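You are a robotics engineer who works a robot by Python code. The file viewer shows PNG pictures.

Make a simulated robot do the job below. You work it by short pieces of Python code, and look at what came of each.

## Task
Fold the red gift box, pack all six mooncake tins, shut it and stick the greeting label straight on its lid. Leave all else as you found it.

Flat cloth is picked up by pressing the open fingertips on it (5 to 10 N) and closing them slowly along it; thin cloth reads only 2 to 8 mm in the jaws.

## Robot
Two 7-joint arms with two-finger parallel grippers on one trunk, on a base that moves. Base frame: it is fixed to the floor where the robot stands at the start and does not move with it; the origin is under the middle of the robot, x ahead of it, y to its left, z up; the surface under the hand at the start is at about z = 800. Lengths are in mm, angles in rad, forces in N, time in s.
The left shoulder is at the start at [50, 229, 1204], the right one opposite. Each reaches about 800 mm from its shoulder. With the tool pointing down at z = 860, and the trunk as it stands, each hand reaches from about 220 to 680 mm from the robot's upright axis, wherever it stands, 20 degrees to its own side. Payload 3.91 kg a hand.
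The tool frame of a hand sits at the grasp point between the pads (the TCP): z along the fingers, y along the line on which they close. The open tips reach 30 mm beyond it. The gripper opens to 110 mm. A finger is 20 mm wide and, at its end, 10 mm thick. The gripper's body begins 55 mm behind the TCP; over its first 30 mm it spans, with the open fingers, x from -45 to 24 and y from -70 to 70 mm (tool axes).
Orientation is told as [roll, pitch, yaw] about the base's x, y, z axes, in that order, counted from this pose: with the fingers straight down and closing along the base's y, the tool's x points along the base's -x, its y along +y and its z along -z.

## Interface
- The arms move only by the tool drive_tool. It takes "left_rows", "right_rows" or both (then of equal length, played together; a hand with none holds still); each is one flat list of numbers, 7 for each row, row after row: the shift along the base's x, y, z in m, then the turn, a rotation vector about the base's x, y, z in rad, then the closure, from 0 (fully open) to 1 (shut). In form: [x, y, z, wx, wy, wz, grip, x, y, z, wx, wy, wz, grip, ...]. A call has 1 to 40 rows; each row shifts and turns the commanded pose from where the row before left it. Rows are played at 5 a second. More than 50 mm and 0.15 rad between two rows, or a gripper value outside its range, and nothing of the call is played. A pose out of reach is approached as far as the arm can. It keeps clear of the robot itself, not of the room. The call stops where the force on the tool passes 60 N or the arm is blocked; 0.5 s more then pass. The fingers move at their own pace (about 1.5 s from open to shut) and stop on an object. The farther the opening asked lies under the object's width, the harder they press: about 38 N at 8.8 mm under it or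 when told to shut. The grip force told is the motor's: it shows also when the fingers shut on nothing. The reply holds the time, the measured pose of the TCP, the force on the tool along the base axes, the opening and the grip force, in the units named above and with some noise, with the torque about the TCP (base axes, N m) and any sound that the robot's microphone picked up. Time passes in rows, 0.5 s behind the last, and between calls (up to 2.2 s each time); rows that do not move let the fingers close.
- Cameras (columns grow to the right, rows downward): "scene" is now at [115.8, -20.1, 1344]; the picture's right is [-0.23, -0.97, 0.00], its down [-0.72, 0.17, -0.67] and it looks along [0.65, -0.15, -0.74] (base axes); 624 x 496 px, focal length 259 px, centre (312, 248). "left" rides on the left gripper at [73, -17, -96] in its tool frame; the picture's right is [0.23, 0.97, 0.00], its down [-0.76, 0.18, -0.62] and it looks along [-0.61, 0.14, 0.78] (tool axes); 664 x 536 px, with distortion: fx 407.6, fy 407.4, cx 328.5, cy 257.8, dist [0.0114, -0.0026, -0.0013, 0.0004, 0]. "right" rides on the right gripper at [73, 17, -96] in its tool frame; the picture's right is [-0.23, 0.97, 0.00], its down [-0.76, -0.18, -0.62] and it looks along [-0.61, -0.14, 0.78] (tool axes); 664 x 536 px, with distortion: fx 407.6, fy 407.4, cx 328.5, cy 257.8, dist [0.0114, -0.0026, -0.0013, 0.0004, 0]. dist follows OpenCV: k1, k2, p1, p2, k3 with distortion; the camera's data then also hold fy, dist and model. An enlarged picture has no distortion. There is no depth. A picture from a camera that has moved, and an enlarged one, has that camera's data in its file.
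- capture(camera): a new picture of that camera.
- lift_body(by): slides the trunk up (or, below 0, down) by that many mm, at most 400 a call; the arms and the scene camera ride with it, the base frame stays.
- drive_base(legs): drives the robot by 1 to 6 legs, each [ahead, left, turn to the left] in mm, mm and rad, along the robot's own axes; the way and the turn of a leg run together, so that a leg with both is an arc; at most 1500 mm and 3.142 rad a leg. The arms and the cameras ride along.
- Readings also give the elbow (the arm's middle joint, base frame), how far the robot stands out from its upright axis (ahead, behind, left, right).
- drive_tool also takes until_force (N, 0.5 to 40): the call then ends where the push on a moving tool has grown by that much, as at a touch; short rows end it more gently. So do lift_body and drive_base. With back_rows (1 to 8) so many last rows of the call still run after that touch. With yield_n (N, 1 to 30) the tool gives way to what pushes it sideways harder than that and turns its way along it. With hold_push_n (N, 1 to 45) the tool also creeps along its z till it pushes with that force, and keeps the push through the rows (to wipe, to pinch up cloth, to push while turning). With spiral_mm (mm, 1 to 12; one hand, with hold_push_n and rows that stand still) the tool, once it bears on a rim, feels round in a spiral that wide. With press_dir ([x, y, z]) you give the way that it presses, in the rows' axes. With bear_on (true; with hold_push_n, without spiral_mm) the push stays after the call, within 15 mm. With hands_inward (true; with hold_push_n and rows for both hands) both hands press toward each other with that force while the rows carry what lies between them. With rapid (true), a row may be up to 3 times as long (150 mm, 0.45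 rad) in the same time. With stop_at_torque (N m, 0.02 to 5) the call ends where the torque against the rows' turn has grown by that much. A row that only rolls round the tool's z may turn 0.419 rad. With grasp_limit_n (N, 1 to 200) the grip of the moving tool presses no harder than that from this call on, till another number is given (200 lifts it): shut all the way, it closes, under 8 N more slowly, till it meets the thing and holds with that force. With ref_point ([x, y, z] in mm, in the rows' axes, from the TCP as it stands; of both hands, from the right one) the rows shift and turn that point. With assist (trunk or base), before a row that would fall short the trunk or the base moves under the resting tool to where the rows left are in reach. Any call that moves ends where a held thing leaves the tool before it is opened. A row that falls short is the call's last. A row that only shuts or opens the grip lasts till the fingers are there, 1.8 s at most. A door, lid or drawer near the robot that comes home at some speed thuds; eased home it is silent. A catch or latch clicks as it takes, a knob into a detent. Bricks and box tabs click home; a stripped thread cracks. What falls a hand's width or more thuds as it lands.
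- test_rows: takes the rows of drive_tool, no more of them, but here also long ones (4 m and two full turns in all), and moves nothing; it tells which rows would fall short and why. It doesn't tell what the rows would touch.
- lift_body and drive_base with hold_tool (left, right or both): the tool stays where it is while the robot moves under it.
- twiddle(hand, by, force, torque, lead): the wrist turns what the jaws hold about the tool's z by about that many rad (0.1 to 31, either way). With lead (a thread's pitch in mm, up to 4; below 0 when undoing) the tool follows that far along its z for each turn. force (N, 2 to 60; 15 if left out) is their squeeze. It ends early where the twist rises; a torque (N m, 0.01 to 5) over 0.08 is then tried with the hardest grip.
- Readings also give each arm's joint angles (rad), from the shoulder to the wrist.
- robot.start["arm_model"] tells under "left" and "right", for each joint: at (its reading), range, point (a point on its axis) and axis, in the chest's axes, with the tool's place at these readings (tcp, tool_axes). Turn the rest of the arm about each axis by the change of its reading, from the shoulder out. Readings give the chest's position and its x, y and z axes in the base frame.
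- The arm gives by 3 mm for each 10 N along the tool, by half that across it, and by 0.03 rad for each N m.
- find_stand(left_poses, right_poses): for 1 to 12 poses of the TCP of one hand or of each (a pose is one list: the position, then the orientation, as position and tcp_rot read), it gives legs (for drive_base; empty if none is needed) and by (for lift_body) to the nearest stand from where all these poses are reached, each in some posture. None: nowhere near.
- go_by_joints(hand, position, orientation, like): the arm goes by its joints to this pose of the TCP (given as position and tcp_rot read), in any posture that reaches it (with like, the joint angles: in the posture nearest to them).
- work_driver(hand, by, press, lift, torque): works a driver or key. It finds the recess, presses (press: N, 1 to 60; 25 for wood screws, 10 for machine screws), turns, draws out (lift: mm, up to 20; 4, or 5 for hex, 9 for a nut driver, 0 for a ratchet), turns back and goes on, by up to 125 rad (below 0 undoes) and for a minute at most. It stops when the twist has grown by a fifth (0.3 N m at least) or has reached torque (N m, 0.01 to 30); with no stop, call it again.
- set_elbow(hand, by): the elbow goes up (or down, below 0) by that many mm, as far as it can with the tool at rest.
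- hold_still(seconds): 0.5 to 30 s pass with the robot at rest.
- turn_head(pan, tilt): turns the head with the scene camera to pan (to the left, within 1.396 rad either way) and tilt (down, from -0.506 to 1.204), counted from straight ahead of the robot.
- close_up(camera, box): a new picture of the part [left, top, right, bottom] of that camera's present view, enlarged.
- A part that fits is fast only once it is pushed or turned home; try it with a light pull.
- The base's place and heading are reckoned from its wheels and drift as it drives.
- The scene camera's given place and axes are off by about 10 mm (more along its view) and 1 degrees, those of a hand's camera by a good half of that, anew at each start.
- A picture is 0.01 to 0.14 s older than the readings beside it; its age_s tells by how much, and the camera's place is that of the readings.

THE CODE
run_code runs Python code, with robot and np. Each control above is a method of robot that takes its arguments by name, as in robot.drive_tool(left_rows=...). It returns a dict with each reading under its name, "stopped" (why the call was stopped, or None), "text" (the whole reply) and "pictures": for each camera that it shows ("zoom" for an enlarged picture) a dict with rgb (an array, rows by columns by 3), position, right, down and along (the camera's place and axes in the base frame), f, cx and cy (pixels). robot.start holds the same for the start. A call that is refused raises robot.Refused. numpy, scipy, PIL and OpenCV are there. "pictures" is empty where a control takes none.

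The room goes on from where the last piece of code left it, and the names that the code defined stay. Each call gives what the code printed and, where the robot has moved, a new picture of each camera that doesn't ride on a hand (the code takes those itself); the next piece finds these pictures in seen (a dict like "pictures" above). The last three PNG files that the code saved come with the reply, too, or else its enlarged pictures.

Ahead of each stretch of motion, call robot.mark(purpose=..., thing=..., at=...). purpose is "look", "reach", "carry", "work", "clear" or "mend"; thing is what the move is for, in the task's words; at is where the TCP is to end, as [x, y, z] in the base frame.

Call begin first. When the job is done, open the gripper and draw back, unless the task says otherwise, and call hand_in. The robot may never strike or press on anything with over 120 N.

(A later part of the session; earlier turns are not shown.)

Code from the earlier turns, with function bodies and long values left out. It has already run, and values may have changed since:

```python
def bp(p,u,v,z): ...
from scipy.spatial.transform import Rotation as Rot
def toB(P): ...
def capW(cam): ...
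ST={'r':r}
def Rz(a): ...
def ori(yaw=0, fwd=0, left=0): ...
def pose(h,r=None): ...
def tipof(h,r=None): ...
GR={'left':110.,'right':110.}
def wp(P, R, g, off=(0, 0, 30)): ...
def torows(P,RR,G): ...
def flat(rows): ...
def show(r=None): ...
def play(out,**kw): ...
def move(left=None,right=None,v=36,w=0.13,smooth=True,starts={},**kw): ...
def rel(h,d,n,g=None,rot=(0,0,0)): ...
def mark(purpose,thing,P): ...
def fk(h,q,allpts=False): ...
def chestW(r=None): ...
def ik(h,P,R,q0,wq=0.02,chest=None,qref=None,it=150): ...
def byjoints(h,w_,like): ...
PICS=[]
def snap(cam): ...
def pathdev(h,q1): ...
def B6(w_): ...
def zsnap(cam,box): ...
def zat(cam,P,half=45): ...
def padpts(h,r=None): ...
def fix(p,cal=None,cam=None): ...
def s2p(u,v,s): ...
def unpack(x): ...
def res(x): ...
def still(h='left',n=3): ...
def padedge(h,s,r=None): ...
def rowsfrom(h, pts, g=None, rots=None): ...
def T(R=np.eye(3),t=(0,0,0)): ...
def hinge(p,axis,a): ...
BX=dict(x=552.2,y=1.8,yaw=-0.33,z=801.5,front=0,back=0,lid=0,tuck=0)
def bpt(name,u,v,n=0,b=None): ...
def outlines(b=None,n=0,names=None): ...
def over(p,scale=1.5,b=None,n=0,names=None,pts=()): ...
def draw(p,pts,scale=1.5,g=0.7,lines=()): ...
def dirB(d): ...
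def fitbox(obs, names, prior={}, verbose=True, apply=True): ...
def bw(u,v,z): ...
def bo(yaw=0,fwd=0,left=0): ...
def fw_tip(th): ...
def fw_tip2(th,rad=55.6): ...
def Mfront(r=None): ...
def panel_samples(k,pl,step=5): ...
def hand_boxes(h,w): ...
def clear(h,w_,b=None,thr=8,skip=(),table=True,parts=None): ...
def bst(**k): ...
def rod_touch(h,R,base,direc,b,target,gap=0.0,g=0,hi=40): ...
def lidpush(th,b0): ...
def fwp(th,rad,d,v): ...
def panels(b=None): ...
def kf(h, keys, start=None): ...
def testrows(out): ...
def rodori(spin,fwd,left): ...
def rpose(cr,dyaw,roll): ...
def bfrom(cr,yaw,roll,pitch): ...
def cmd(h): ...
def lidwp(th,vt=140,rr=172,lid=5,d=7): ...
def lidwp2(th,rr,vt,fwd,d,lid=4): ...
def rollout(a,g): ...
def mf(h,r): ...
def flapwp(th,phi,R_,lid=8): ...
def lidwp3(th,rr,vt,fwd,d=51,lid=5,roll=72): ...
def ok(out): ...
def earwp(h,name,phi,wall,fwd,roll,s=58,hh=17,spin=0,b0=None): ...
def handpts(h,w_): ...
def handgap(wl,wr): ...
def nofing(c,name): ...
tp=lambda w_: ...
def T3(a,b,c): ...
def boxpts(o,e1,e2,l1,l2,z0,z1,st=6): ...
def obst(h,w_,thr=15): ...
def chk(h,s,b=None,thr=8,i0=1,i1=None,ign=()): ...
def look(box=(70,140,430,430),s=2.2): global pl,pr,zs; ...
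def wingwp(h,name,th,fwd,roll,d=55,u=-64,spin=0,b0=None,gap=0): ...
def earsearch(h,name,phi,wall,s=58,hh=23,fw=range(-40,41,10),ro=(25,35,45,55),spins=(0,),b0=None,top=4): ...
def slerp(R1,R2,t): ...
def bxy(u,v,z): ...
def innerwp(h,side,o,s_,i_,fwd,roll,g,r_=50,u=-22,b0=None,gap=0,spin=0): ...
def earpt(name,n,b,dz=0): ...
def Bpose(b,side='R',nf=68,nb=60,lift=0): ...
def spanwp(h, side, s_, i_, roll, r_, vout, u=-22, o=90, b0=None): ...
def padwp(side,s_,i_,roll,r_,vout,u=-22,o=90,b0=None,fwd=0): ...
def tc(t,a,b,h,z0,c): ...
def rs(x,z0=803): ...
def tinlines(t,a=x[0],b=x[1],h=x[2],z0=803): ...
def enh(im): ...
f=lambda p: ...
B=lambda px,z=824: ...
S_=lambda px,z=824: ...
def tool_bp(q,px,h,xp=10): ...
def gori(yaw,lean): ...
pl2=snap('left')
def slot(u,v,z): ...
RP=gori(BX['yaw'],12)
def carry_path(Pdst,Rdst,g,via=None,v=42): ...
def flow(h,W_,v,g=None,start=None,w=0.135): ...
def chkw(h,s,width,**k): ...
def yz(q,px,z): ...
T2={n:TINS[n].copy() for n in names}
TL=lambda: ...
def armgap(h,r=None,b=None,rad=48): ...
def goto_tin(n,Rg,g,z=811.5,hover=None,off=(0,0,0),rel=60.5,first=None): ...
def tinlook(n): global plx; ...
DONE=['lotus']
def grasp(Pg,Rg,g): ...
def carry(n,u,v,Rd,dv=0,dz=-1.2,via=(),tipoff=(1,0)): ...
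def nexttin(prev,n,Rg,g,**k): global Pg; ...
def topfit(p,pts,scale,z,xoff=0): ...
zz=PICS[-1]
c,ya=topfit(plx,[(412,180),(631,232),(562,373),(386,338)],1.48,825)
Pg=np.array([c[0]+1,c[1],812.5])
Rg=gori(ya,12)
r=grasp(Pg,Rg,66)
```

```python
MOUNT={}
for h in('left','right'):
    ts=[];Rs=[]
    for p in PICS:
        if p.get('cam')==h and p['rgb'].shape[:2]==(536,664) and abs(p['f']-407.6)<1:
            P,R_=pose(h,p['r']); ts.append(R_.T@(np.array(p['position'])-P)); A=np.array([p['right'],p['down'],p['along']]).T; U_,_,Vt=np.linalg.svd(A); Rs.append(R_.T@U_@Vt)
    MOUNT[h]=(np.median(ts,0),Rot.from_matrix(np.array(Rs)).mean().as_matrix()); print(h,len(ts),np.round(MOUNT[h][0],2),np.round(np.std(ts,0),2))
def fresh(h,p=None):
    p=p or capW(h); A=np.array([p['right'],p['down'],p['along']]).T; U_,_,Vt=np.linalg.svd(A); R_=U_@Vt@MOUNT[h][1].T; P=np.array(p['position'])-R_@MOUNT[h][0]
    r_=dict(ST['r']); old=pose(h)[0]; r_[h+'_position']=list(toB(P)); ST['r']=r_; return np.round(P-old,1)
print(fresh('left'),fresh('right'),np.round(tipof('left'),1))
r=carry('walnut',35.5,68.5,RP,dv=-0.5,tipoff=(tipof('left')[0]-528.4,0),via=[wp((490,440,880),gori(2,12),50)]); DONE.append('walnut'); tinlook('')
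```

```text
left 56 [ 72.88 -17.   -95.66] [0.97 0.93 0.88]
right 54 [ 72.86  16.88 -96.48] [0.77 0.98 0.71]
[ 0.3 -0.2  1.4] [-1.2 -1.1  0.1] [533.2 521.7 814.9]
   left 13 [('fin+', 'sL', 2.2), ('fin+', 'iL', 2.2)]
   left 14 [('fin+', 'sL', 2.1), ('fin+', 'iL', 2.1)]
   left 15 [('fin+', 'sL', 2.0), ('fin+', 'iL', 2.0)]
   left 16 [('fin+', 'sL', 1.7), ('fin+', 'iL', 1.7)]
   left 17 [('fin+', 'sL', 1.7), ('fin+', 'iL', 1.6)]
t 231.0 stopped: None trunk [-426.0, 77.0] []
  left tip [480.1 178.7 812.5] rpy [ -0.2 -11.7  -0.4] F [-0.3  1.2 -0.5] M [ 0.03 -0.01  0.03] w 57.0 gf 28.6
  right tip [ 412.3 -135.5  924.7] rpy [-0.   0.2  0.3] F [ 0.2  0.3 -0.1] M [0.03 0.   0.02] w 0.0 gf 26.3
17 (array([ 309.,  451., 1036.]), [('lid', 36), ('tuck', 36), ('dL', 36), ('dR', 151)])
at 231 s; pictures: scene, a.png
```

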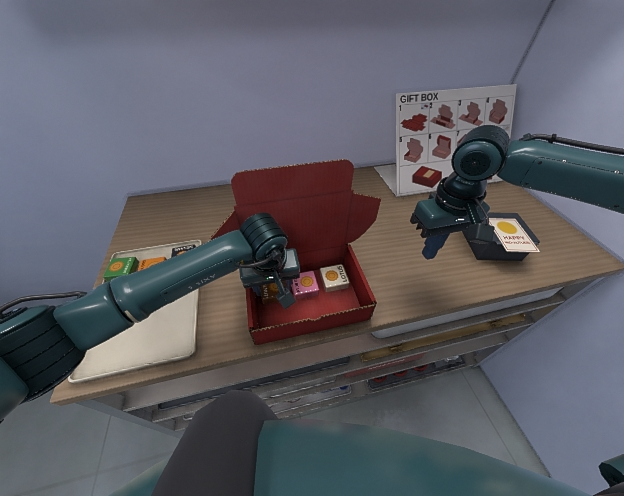

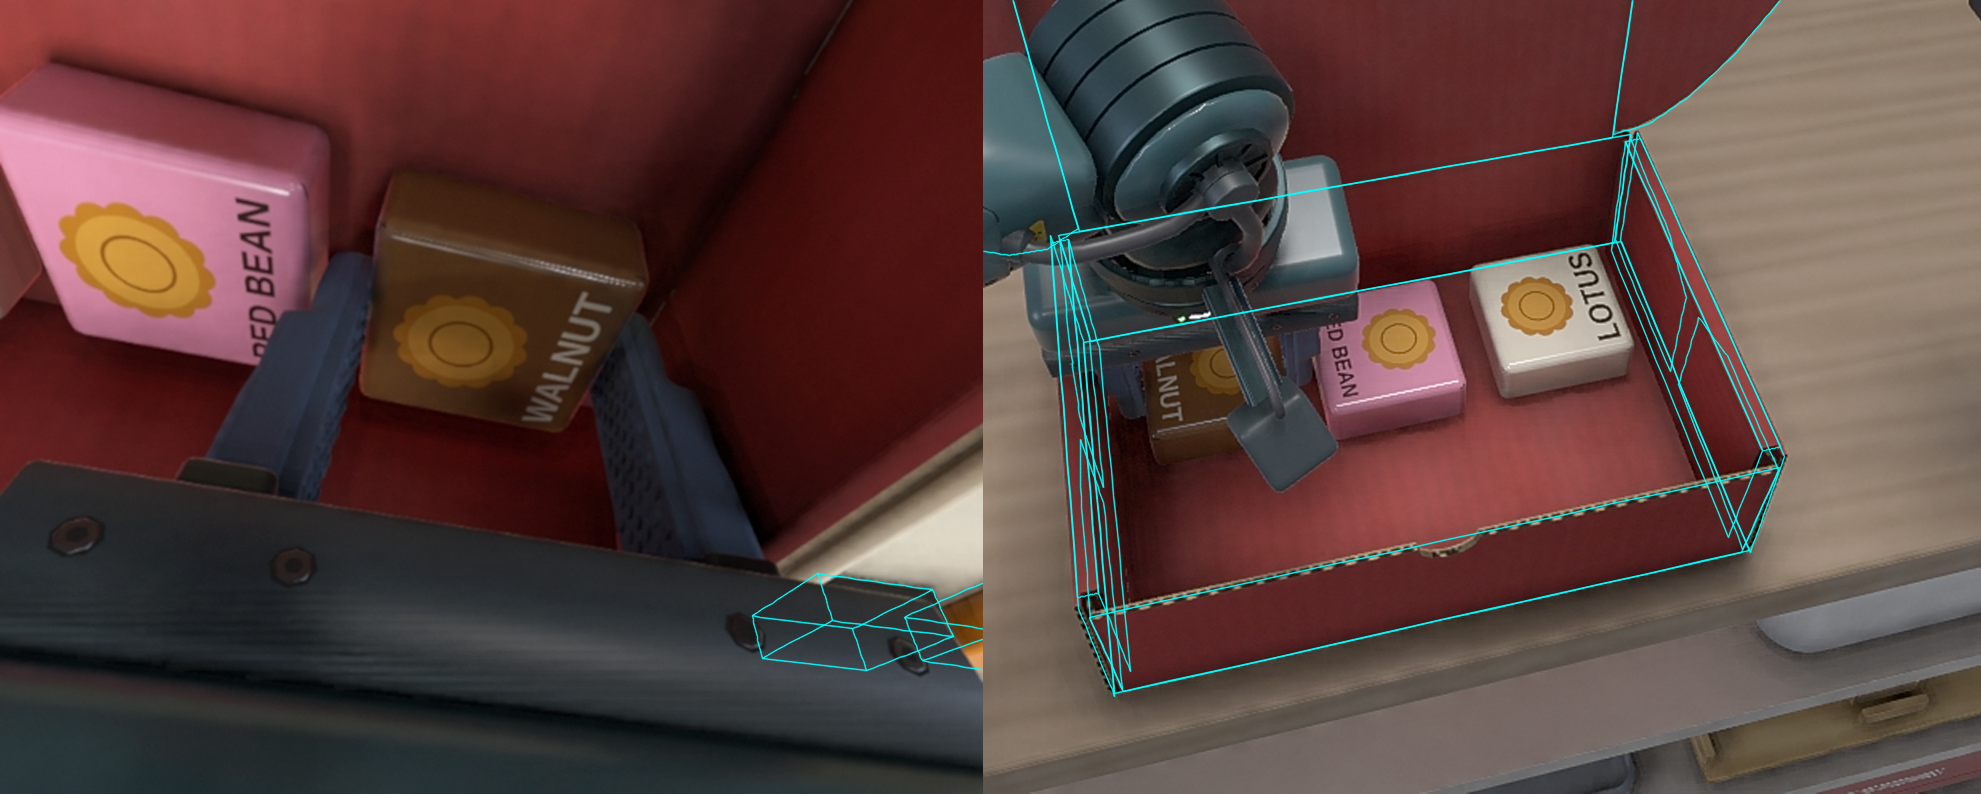

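```python
def nexttin(prev,n,Rg,g,relw=61.5,**k):
    global Pg
    fresh('left'); GR['left']=relw; W_,Pg=goto_tin(n,Rg,g,rel=relw,**k)
    s,rows=flow('left',W_,[14,36,44,40,32]); chk('left',s,thr=5,i0=3); assert ok({'left':rows})
    mark('clear','mooncake tin (%s)'%prev,tipof('left')); play({'left':[[0,0,0,0,0,0,1-relw/110]]+rows[:2]})
    mark('reach','mooncake tin (%s)'%n,Pg); r=play({'left':rows[2:]}); print(len(rows),armgap('left')); tinlook(n); fresh('left',plx)
T2['yolk'][:2]+=(-3,-2); T2['sesame'][:2]+=(-3,-1); T2['tea'][:2]+=(-3,-2)
def goto_tin(n,Rg,g,z=811.5,off=(0,0,0),rel=61.5):
    t0=tipof('left'); R0_=pose('left')[1]; Pg=np.array([T2[n][0],T2[n][1],z])+np.array(off)
    W_=[wp(t0+np.array([-3*(R0_[0,2]>0.1),0,22]),R0_,rel)]
    if t0[1]<140: W_+=[wp((np.clip(t0[0]-25,412,446),max(t0[1]+50,140),886),slerp(R0_,Rg,0.08),rel+2)]
    else: W_+=[wp((np.clip(t0[0]-25,412,446),t0[1]+1,884),R0_,rel)]
    W_+=[wp((428,320,898),slerp(R0_,Rg,0.35),g),wp((0.5*(438+Pg[0]),max(0.35*315+0.65*Pg[1],385),885),slerp(R0_,Rg,0.72),g),wp(Pg+np.array([-4,0,34]),Rg,g)]
    return W_,Pg
Rg=ori(91.8,3,0); nexttin('walnut','sesame',Rg,70,z=812.5)
```

```text
left 16 [('tip+', 'tray', 6.2), ('tip-', 'tray', 10.3)]
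t 232.3 stopped: None trunk [-426.0, 77.0] []
  left tip [471.9 180.1 842.9] rpy [ -0.2 -11.7  -0.4] F [-0.3  0.5  0.3] M [-0.01  0.02 -0.02] w 61.2 gf 0.1
  right tip [ 412.3 -135.5  924.6] rpy [-0.   0.2  0.3] F [ 0.8 -0.8  0. ] M [ 0.01  0.   -0.01] w 0.0 gf 26.7
t 235.8 stopped: None trunk [-426.0, 77.0] []
  left tip [623.2 387.8 846.5] rpy [-2.8 -0.1 92.1] F [-0.7  0.3 -1.1] M [ 0.02  0.01 -0.01] w 69.7 gf 0.0
  right tip [ 412.3 -135.4  924.7] rpy [-0.   0.2  0.3] F [-0.1 -1.  -1. ] M [0.02 0.02 0.02] w 0.0 gf 26.6
16 (array([ 328.,  486., 1083.]), [('lid', 143), ('tuck', 143), ('dL', 123), ('dR', 354)])
at 236 s; pictures: scene, a.png
```

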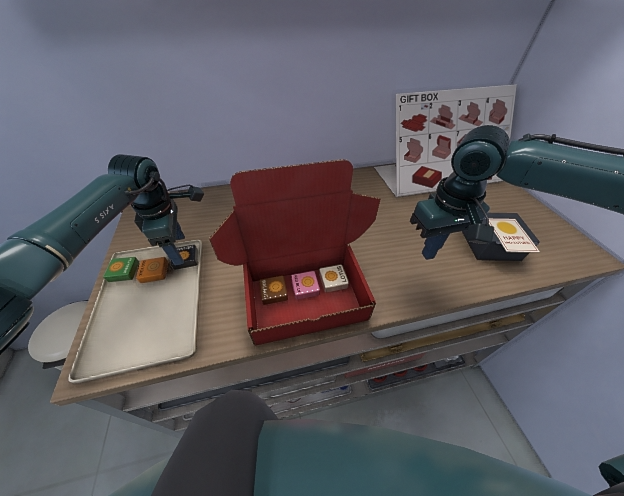

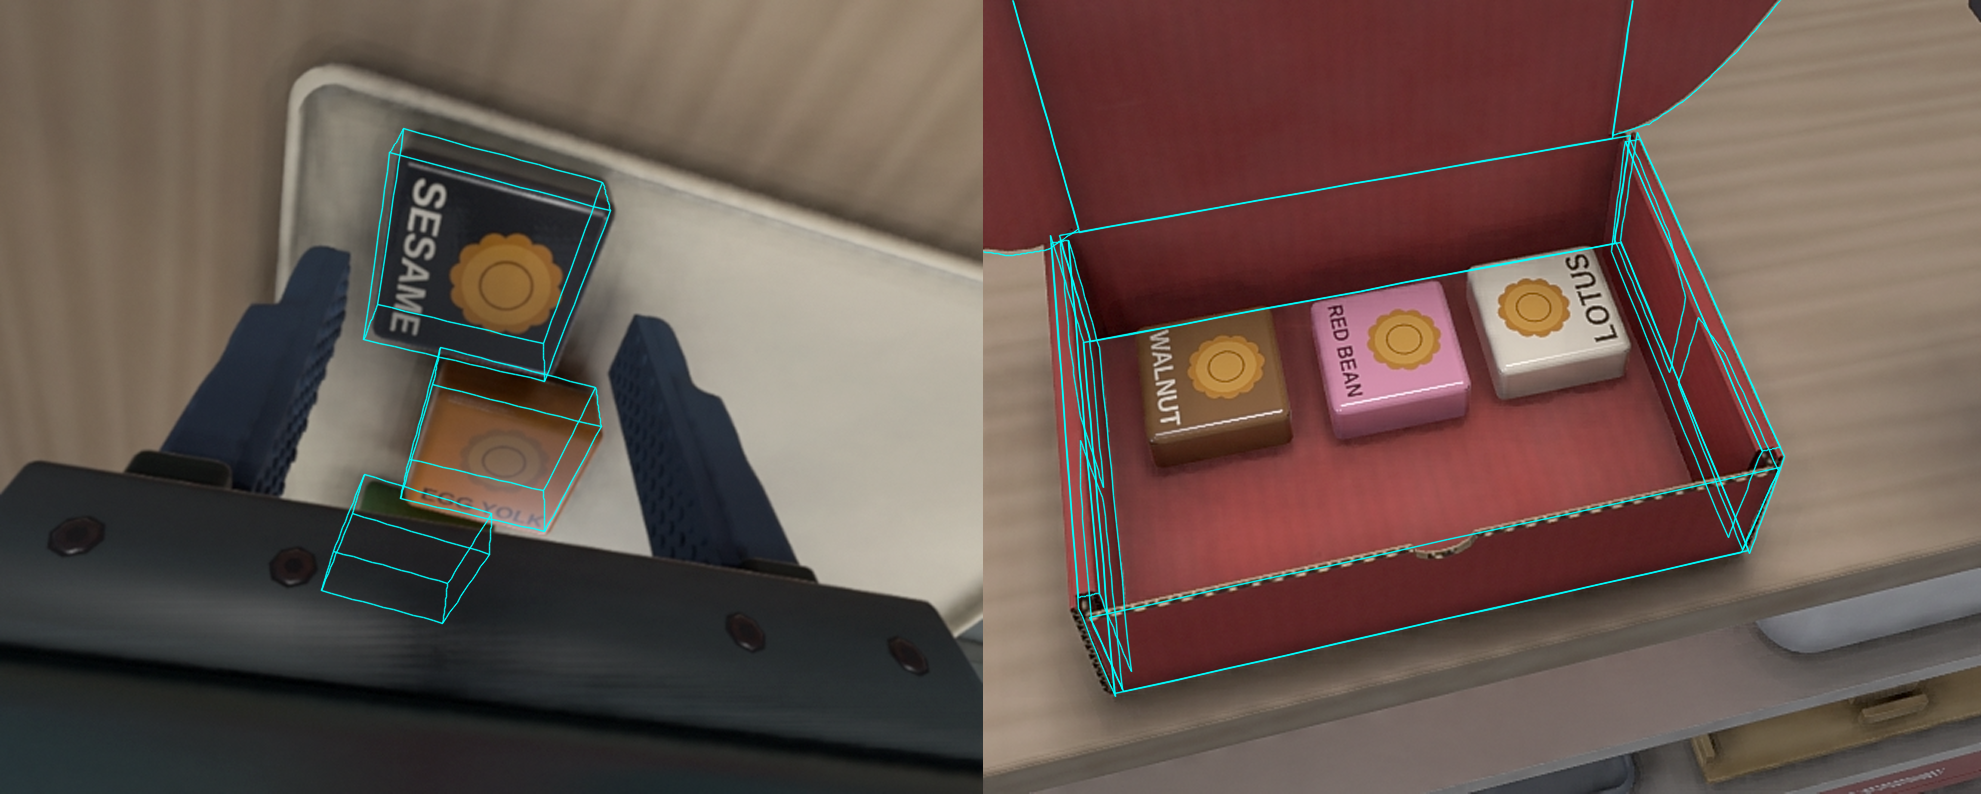

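```python
BX['y']=112.5; RV0=gori(BX['yaw'],0)
c,ya=topfit(plx,[(395,158),(613,213),(546,377),(365,338)],1.48,825)
Pg=np.array([c[0],c[1],812.5]); Rg=ori(90+ya,3,0); r=grasp(Pg,Rg,70); fresh('left'); off=tipof('left')-c; print(off)
if 55<r['left_grip_width']<59:
    r=carry('sesame',-31,-68.5,RV0,dv=5,dz=-1.3,tipoff=(off[1],0),via=[wp((530,392,880),slerp(Rg,RV0,0.45),50)]); DONE.append('sesame'); tinlook('')
```

```text
[627.6 387.6 825. ] [0.8 2.6] [55.7, 56.7, 55.3, 57.0]
t 237.9 stopped: None trunk [-426.0, 77.0] ['left_mean force: [0.02, 0.25, 0.03]', 'right_mean force: [-0.25, 0.25, -0.08]']
  left tip [626.4 387.5 812.9] rpy [-3.3  0.2 91.7] F [ 0.5 -0.7  0. ] M [-0.01 -0.06  0.04] w 57.6 gf 35.8
  right tip [ 412.3 -135.5  924.7] rpy [-0.   0.2  0.3] F [ 0.9 -0.3  0.3] M [0. 0. 0.] w 0.0 gf 26.9
[ -0.699  -0.861 -11.158]
   left 13 [('sidebox', 'dL', -4.7)]
   left 23 [('fin-', 'sR', 1.7), ('fin-', 'iR', 1.7)]
   left 24 [('fin-', 'sR', 1.7), ('fin-', 'iR', 1.6)]
t 242.9 stopped: None trunk [-426.0, 77.0] []
  left tip [409.7  46.1 814.7] rpy [ 0.2  0.  -0.5] F [-1.1  1.1  4.4] M [-0.12  0.07 -0.05] w 57.6 gf 35.7
  right tip [ 411.9 -135.4  924.5] rpy [-0.   0.2  0.3] F [0.  0.5 0. ] M [-0.02  0.02 -0.03] w 0.0 gf 26.2
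24 (array([ 311.,  327., 1058.]), [('lid', 61), ('tuck', 61), ('dL', 102), ('dR', 71)])
at 243 s; pictures: scene, a.png
```

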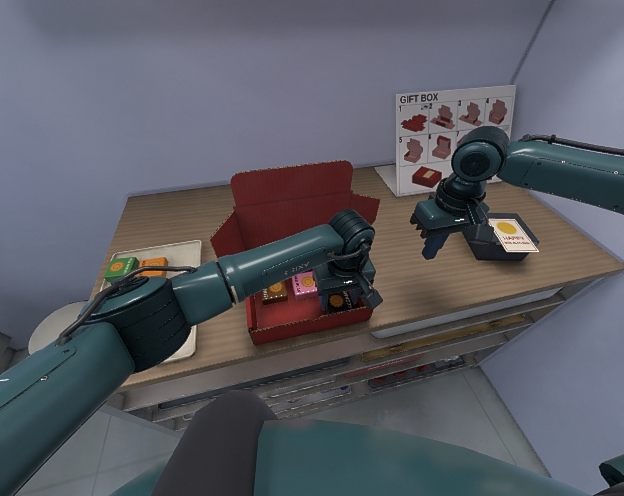

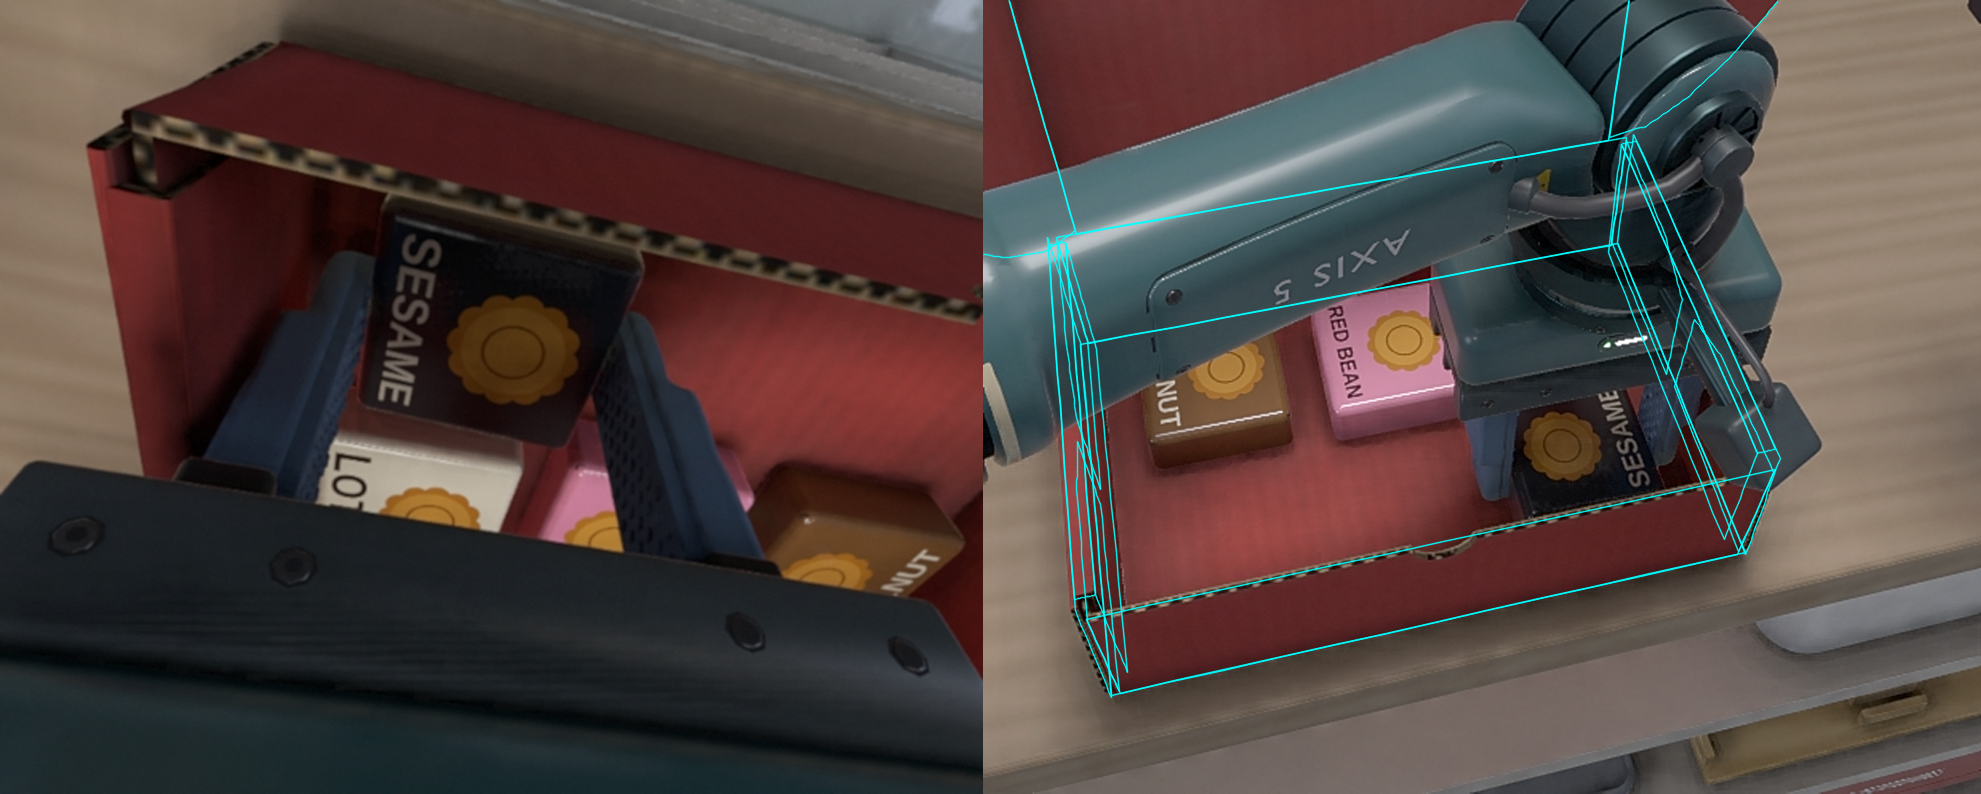

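```python
def carry(n,u,v,Rd,dv=0,dz=-1.2,via=(),tipoff=(1,0),xp=418):
    t0=tipof('left'); R0_=pose('left')[1]; zf=t0[2]+dz
    Pd=slot(u+tipoff[0],v+tipoff[1],zf)
    W_=[wp(t0+np.array([-4,-1,26]),R0_,50)]+list(via)+[wp((xp,318,897),slerp(R0_,Rd,0.85),50)]; vs=[20]+[42]*len(via)+[42]
    if Pd[1]<150: W_+=[wp((0.5*xp+0.5*Pd[0],max(Pd[1]+60,170),892),Rd,50)]; vs+=[44]
    else: W_+=[wp((0.5*xp+0.5*Pd[0],Pd[1]+8,896),Rd,50),wp(Pd+np.array([0,dv,62]),Rd,50)]; vs+=[38,24]
    W_+=[wp(Pd+np.array([-1,dv,26]),Rd,50),wp(Pd+np.array([0,dv*0.85,9]),Rd,50),wp(Pd+np.array([0,0,2]),Rd,50),wp(Pd+np.array([0,0,-0.6]),Rd,50)]; vs+=[30,12,6,3]
    s,rows=flow('left',W_,vs); bad=[(i,c) for i in range(3,len(s[0])) for c in clear('left',(s[0][i],s[1][i],57.5),thr=6) if not(c[0][:3] in('fin','tip') and c[2]>0.5)]
    assert not bad,bad
    assert ok({'left':rows})
    mark('carry','mooncake tin (%s)'%n,Pd); r=play({'left':rows}); print(len(rows),armgap('left')); return r
Rg=ori(90-6.3,4,0); nexttin('sesame','tea',Rg,70,z=812.5)
```

```text
left 9 [('body', 'dL', 3.1)]
   left 17 [('tip+', 'tray', 5.4), ('tip-', 'tray', 10.9)]
t 244.4 stopped: None trunk [-427.0, 76.0] []
  left tip [410.3  50.  840.5] rpy [ 0.2 -0.1  0.7] F [-0.2 -1.3 -0.5] M [-0.01 -0.04 -0.01] w 61.8 gf 0.1
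  right tip [ 412.1 -135.6  924.2] rpy [-0.   0.2  0.3] F [ 0.7 -0.2  0.8] M [-0.03 -0.   -0.03] w 0.0 gf 27.1
t 247.9 stopped: None trunk [-427.0, 76.0] []
  left tip [619.2 531.3 845.9] rpy [-3.7 -0.3 83.9] F [-0.5  0.   0.9] M [ 0.04 -0.01  0.01] w 69.0 gf 0.1
  right tip [ 411.9 -135.6  924.3] rpy [-0.   0.2  0.3] F [-0.   0.6 -0.3] M [-0.01 -0.01  0.  ] w 0.0 gf 26.6
17 (array([ 306.,  561., 1100.]), [('lid', 270), ('tuck', 271), ('dL', 234), ('dR', 491)])
at 248 s; pictures: scene, a.png
```

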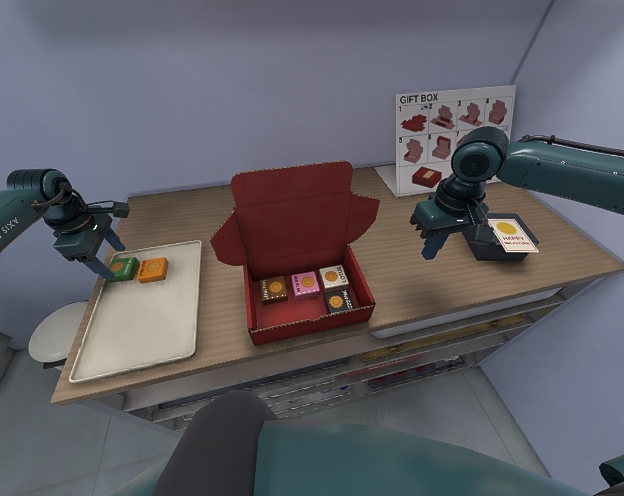

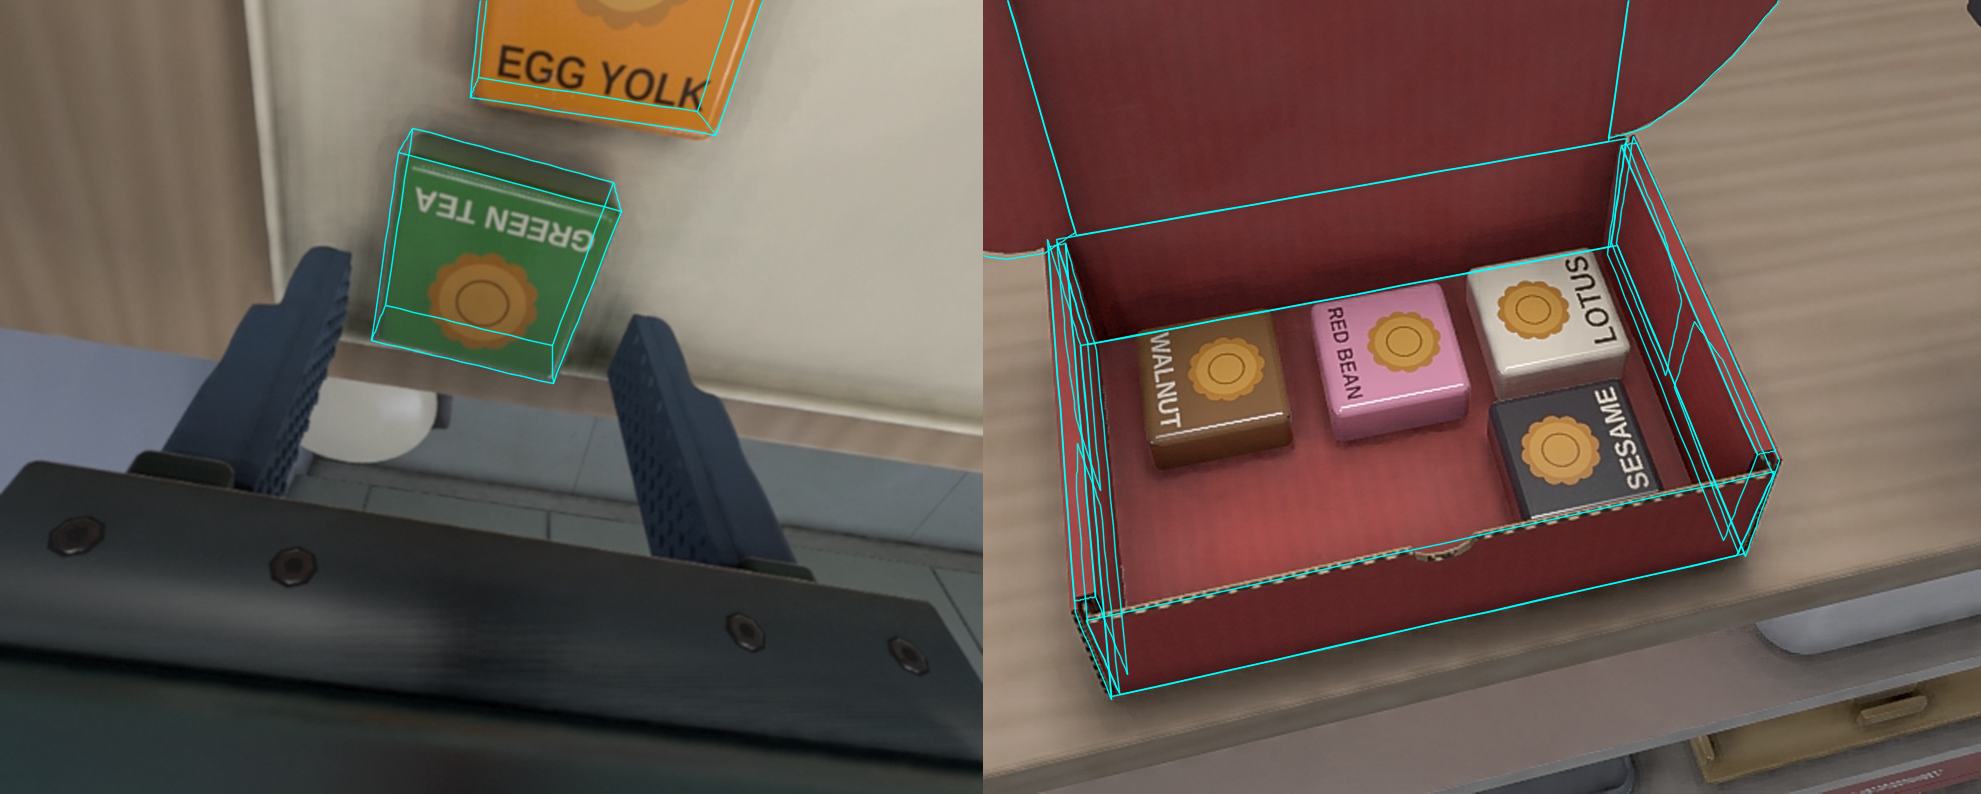

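```python
c,ya=topfit(plx,[(400,158),(619,214),(553,382),(372,341)],1.48,825)
Pg=np.array([c[0],c[1],812.5]); Rg=ori(90+ya,4,0); r=grasp(Pg,Rg,70); fresh('left'); off=tipof('left')-c; print(off)
if 55<r['left_grip_width']<59:
    r=carry('green tea',-31,-2,RV0,dv=7,dz=-0.3,tipoff=(off[1],0),via=[wp((525,440,884),slerp(Rg,RV0,0.45),50)]); DONE.append('tea'); tinlook('')
```

```text
[622.9 532.  825. ] [-6.4 -5.7] [56.3, 56.4, 56.1, 56.9]
t 249.7 stopped: None trunk [-427.0, 76.0] ['left_mean force: [-0.44, -0.24, 0.23]', 'right_mean force: [0.2, 0.01, 0.11]']
  left tip [622.1 530.9 812.8] rpy [-4.1 -0.3 83.8] F [ 0.4 -0.7 -0.1] M [ 0.02 -0.03  0.  ] w 58.0 gf 35.3
  right tip [ 411.9 -135.6  924.3] rpy [-0.   0.2  0.3] F [ 0.4 -0.5  1.3] M [ 0.02  0.02 -0.02] w 0.0 gf 26.9
[ -2.547   0.416 -12.707]
t 254.3 stopped: None trunk [-427.0, 76.0] []
  left tip [411.3 109.  812.8] rpy [-0.3 -0.3 -0.4] F [-0.9 -0.4  0.3] M [-0.02 -0.02  0.  ] w 58.0 gf 35.7
  right tip [ 411.9 -135.6  924.2] rpy [-0.   0.2  0.3] F [-0.9  0.3 -0.3] M [ 0.02 -0.02  0.02] w 0.0 gf 26.5
21 (array([ 315.,  396., 1043.]), [('lid', 61), ('tuck', 61), ('dL', 75), ('dR', 107)])
at 254 s; pictures: scene, a.png
```

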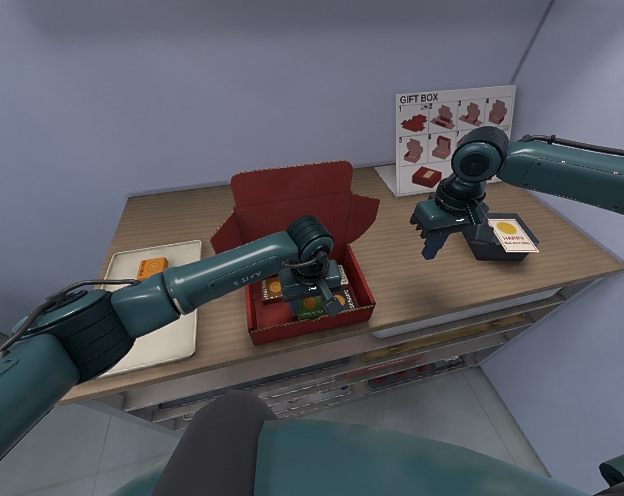

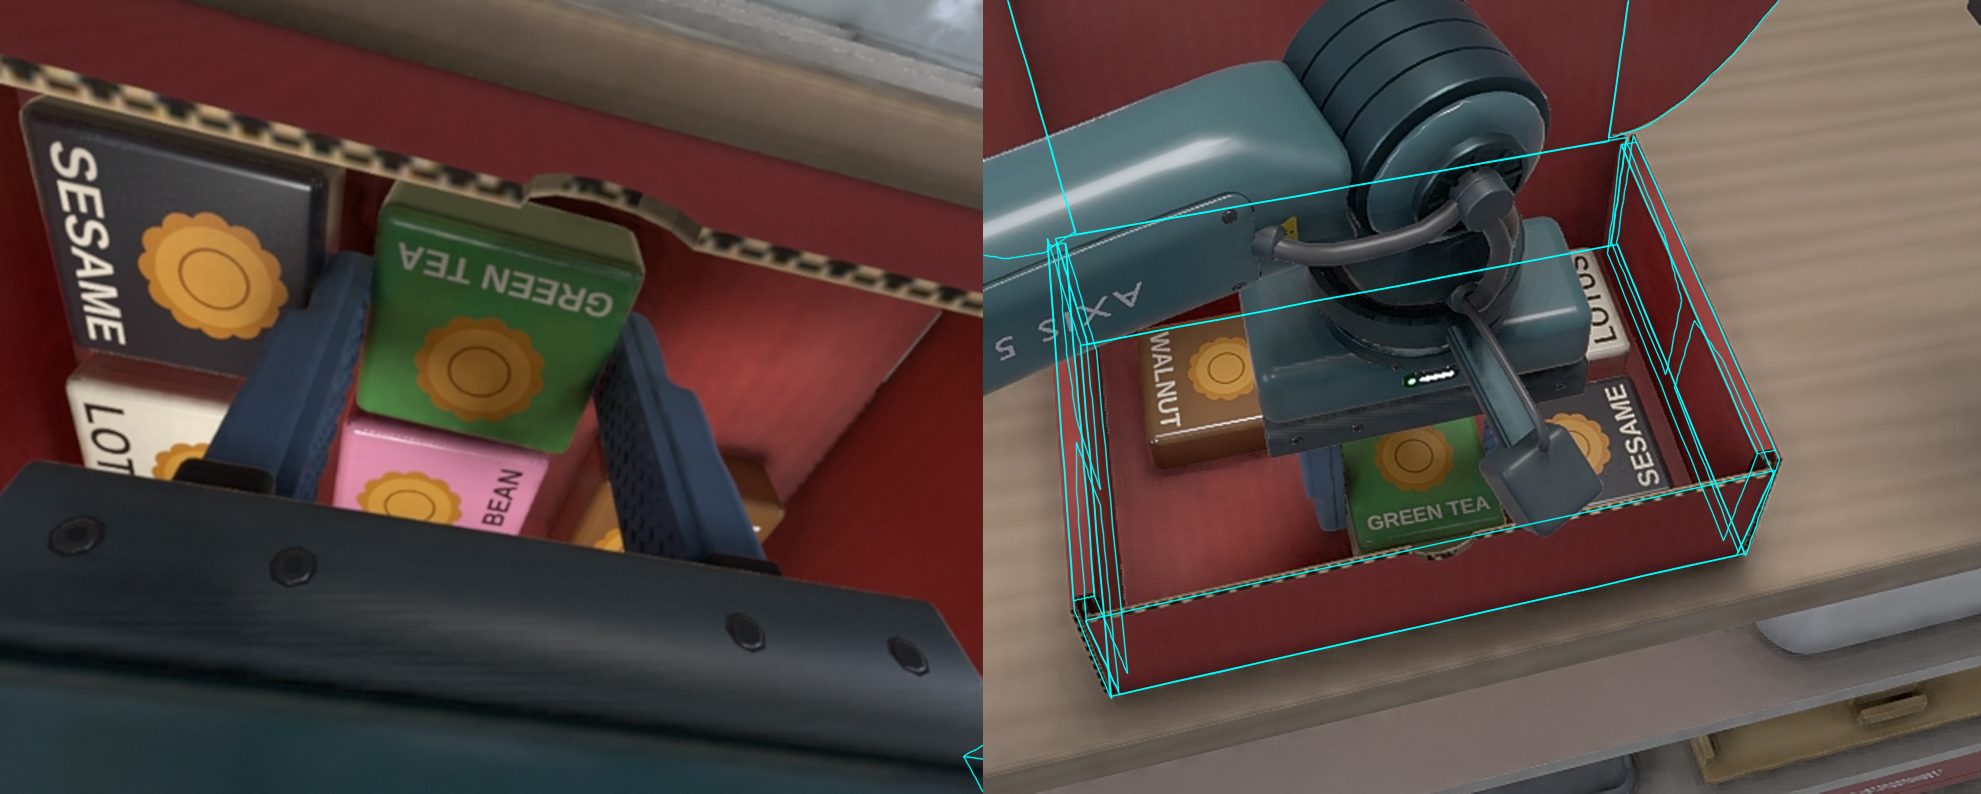

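```python
def goto_tin(n,Rg,g,z=811.5,off=(0,0,0),rel=61.5):
    t0=tipof('left'); R0_=pose('left')[1]; Pg=np.array([T2[n][0],T2[n][1],z])+np.array(off)
    W_=[wp(t0+np.array([0,0,22]),R0_,rel),wp((412,max(t0[1]+45,140),886),slerp(R0_,Rg,0.15),rel+2),wp((420,320,898),slerp(R0_,Rg,0.6),g),wp((0.5*(438+Pg[0]),415,885),slerp(R0_,Rg,0.9),g),wp(Pg+np.array([-6,0,34]),Rg,g)]
    return W_,Pg
Rg=gori(0,10); nexttin('green tea','yolk',Rg,70,relw=62,z=812)
```

```text
left 14 [('tip+', 'tray', 6.3), ('tip-', 'tray', 6.3)]
t 255.3 stopped: None trunk [-427.0, 76.0] []
  left tip [411.  111.9 843. ] rpy [ 0.1 -0.4 -0.4] F [ 0.6  0.  -0.4] M [0.03 0.   0.01] w 62.1 gf 0.0
  right tip [ 412.1 -135.6  924.2] rpy [-0.   0.2  0.3] F [-0.5  0.3 -0.6] M [-0.01 -0.    0.01] w 0.0 gf 26.6
t 258.2 stopped: None trunk [-427.0, 76.0] []
  left tip [598.4 457.3 845.9] rpy [ 0.2 -9.6  0.1] F [-0.3 -0.2  0.7] M [ 0.02 -0.02 -0.01] w 69.5 gf 0.0
  right tip [ 412.1 -135.6  924.2] rpy [-0.   0.2  0.3] F [ 0.4  0.7 -0.7] M [-0.01 -0.    0.  ] w 0.0 gf 26.3
14 (array([ 289.,  583., 1096.]), [('lid', 191), ('tuck', 193), ('dL', 164), ('dR', 412)])
at 258 s; pictures: scene, a.png
```

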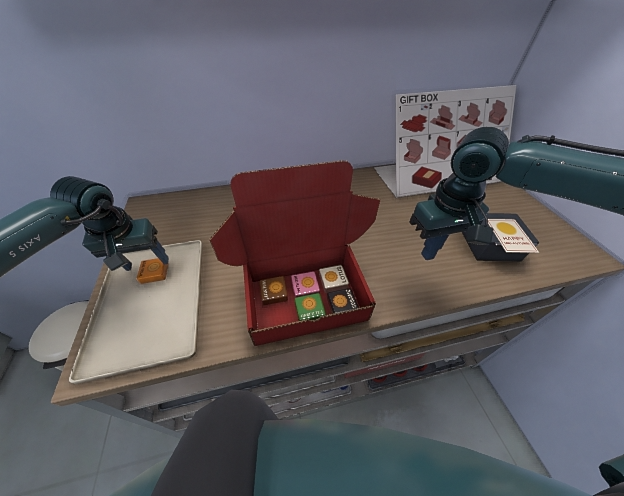

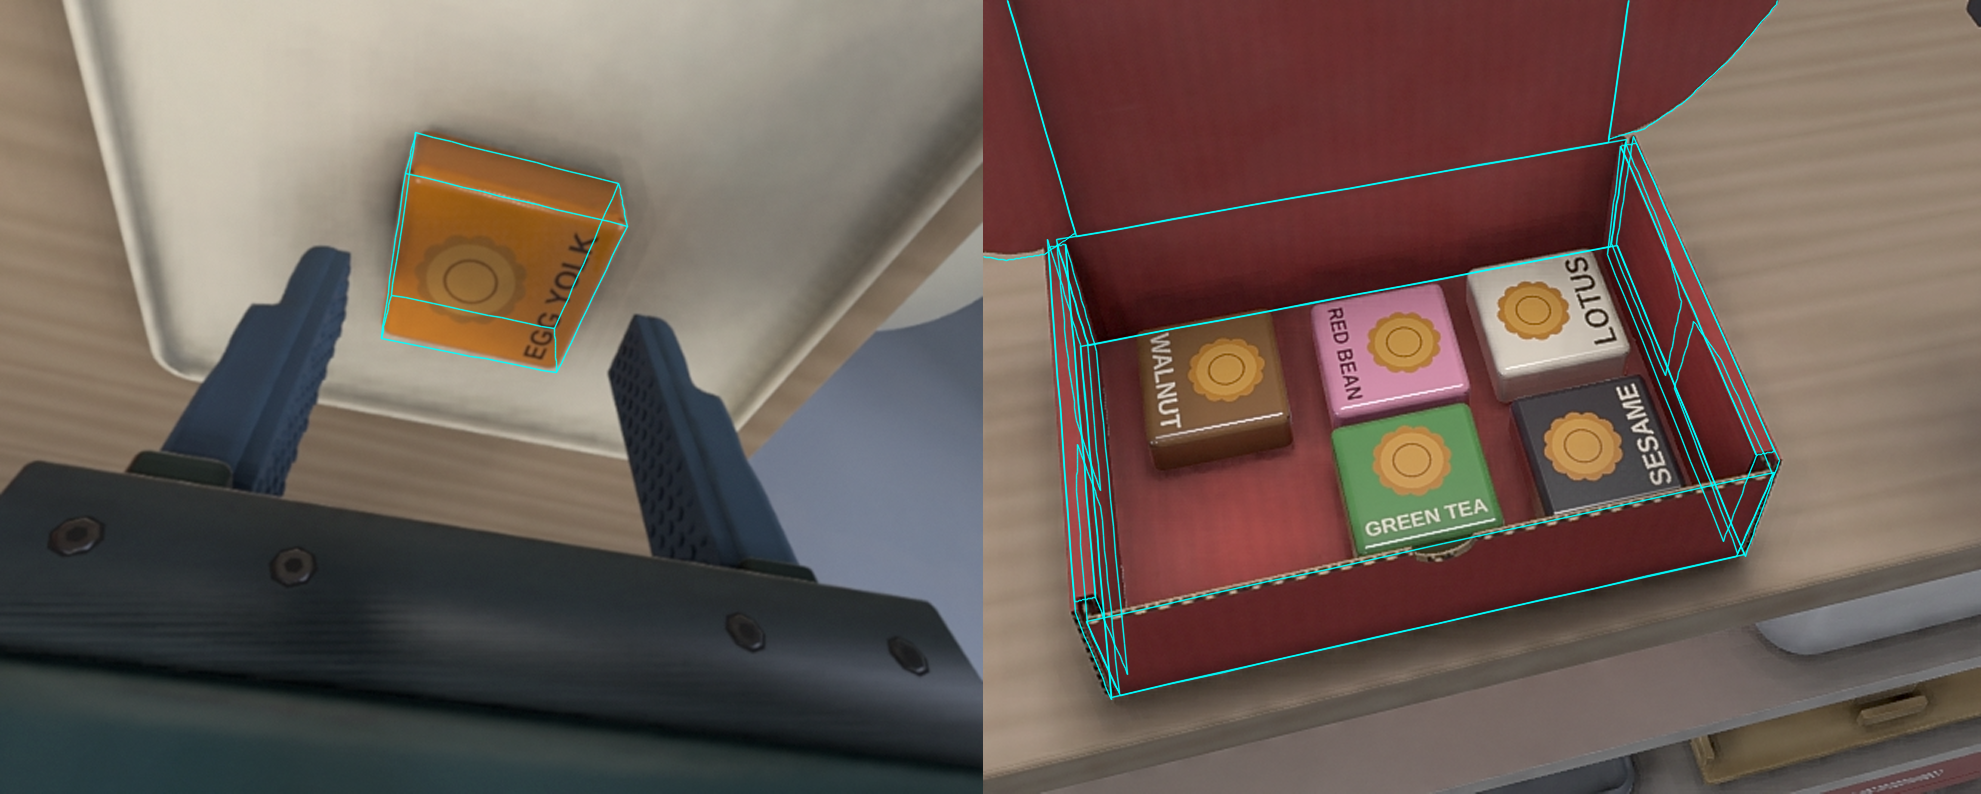

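```python
c,ya=topfit(plx,[(407,174),(627,226),(557,373),(381,338)],1.48,825)
Pg=np.array([c[0]+1,c[1],812]); Rg=gori(ya,10); r=grasp(Pg,Rg,70); fresh('left'); off=tipof('left')-c; print(off)
if 55<r['left_grip_width']<59:
    r=carry('egg yolk',-31,67,gori(BX['yaw'],10),dv=-0.5,dz=-1.0,tipoff=(off[0],0),via=[wp((520,405,882),Rg,50)],xp=425); DONE.append('yolk'); tinlook('')
```

```text
[603.8 456.8 825. ] [-0.2 -0.1] [57.2, 57.0, 57.4, 57.6]
t 259.9 stopped: None trunk [-427.0, 76.0] ['left_mean force: [-0.1, -0.22, 0.43]', 'right_mean force: [-0.08, 0.3, 0.21]']
  left tip [605.5 458.1 811.6] rpy [  0.2 -10.    0.3] F [-0.3 -0.7 -1. ] M [ 0.01  0.01 -0.01] w 57.3 gf 31.7
  right tip [ 412.1 -135.6  924.2] rpy [-0.   0.2  0.3] F [-0.1  0.3 -0.8] M [-0.01 -0.    0.02] w 0.0 gf 26.8
[  0.49    1.783 -13.23 ]
t 263.6 stopped: None trunk [-427.0, 76.0] []
  left tip [411.6 178.4 810.4] rpy [ -0.3 -10.1  -0.6] F [ 0.1  0.3 -1. ] M [ 0.   -0.01 -0.02] w 57.3 gf 31.7
  right tip [ 412.1 -135.6  924.2] rpy [-0.   0.2  0.3] F [0.2 0.7 0.3] M [-0.    0.01 -0.03] w 0.0 gf 26.8
17 (array([ 309.,  474., 1035.]), [('lid', 98), ('tuck', 98), ('dL', 79), ('dR', 183)])
at 264 s; pictures: scene, a.png
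```

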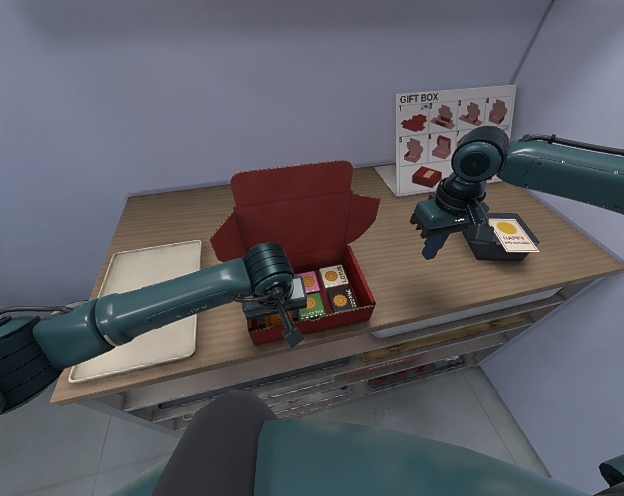

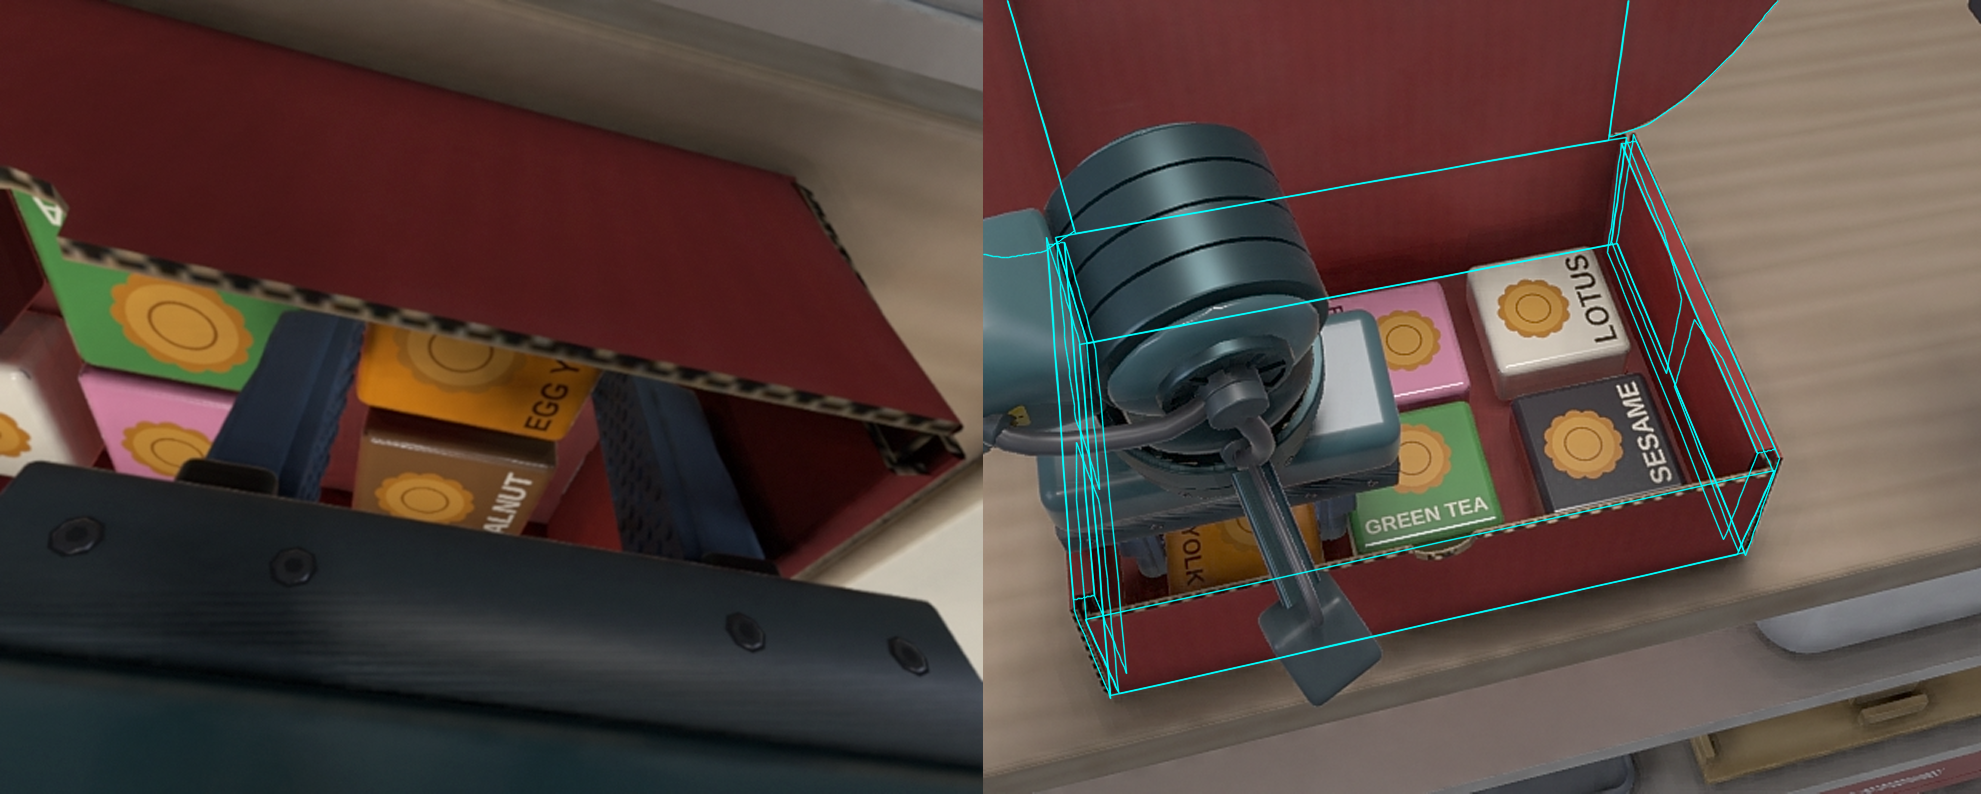

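```python
fresh('left'); t0=tipof('left'); R0_=pose('left')[1]; GR['left']=62; RV0=gori(BX['yaw'],0)
Pp=bxy(-14,112,876)
s=kf('left',[(2,wp(t0+np.array([-3,-0.5,26]),R0_,62)),(4,wp(t0+np.array([0,2,72]),slerp(R0_,RV0,0.4),40)),(7,wp(Pp+np.array([0,-3,12]),RV0,0)),(9,wp(Pp,RV0,0)),(12,wp(Pp-np.array([0,0,12]),RV0,0)),(13,wp(Pp-np.array([0,0,12]),RV0,0))])
chk('left',s,thr=3,i1=9); rows=torows(*s)
mark('clear','mooncake tin (egg yolk)',t0); play({'left':[[0,0,0,0,0,0,1-62/110]]+rows[:3]})
mark('work','red gift box: press left inner wall down',Pp); r=play({'left':rows[3:]}); look(box=(202,150,402,360))
```

```text
left 1 [('fin+', 'sL', 2.6), ('fin+', 'iL', 2.6)]
   left 2 [('fin+', 'sL', 2.7), ('fin+', 'iL', 2.7)]
t 265.5 stopped: None trunk [-427.0, 76.0] []
  left tip [407.8 177.3 862.9] rpy [-0.1 -8.4 -0.6] F [ 0.4  0.1 -0.8] M [ 0.02 -0.03 -0.01] w 51.5 gf 0.1
  right tip [ 412.  -135.6  924.2] rpy [-0.   0.2  0.3] F [0.4 0.4 0.5] M [ 0.01 -0.04  0.  ] w 0.0 gf 26.1
t 267.6 stopped: None trunk [-427.0, 76.0] []
  left tip [428.3 224.4 873.8] rpy [ 0.1 -0.4 -0.3] F [-2.6  0.7 23.8] M [ 0.2   0.07 -0.03] w 0.0 gf 30.0
  right tip [ 411.6 -136.3  925.5] rpy [0.  0.1 0.3] F [ 0.4  0.3 -0.4] M [ 0.01  0.01 -0.02] w 0.0 gf 26.3
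at 268 s; pictures: scene, a.png, b.png
```

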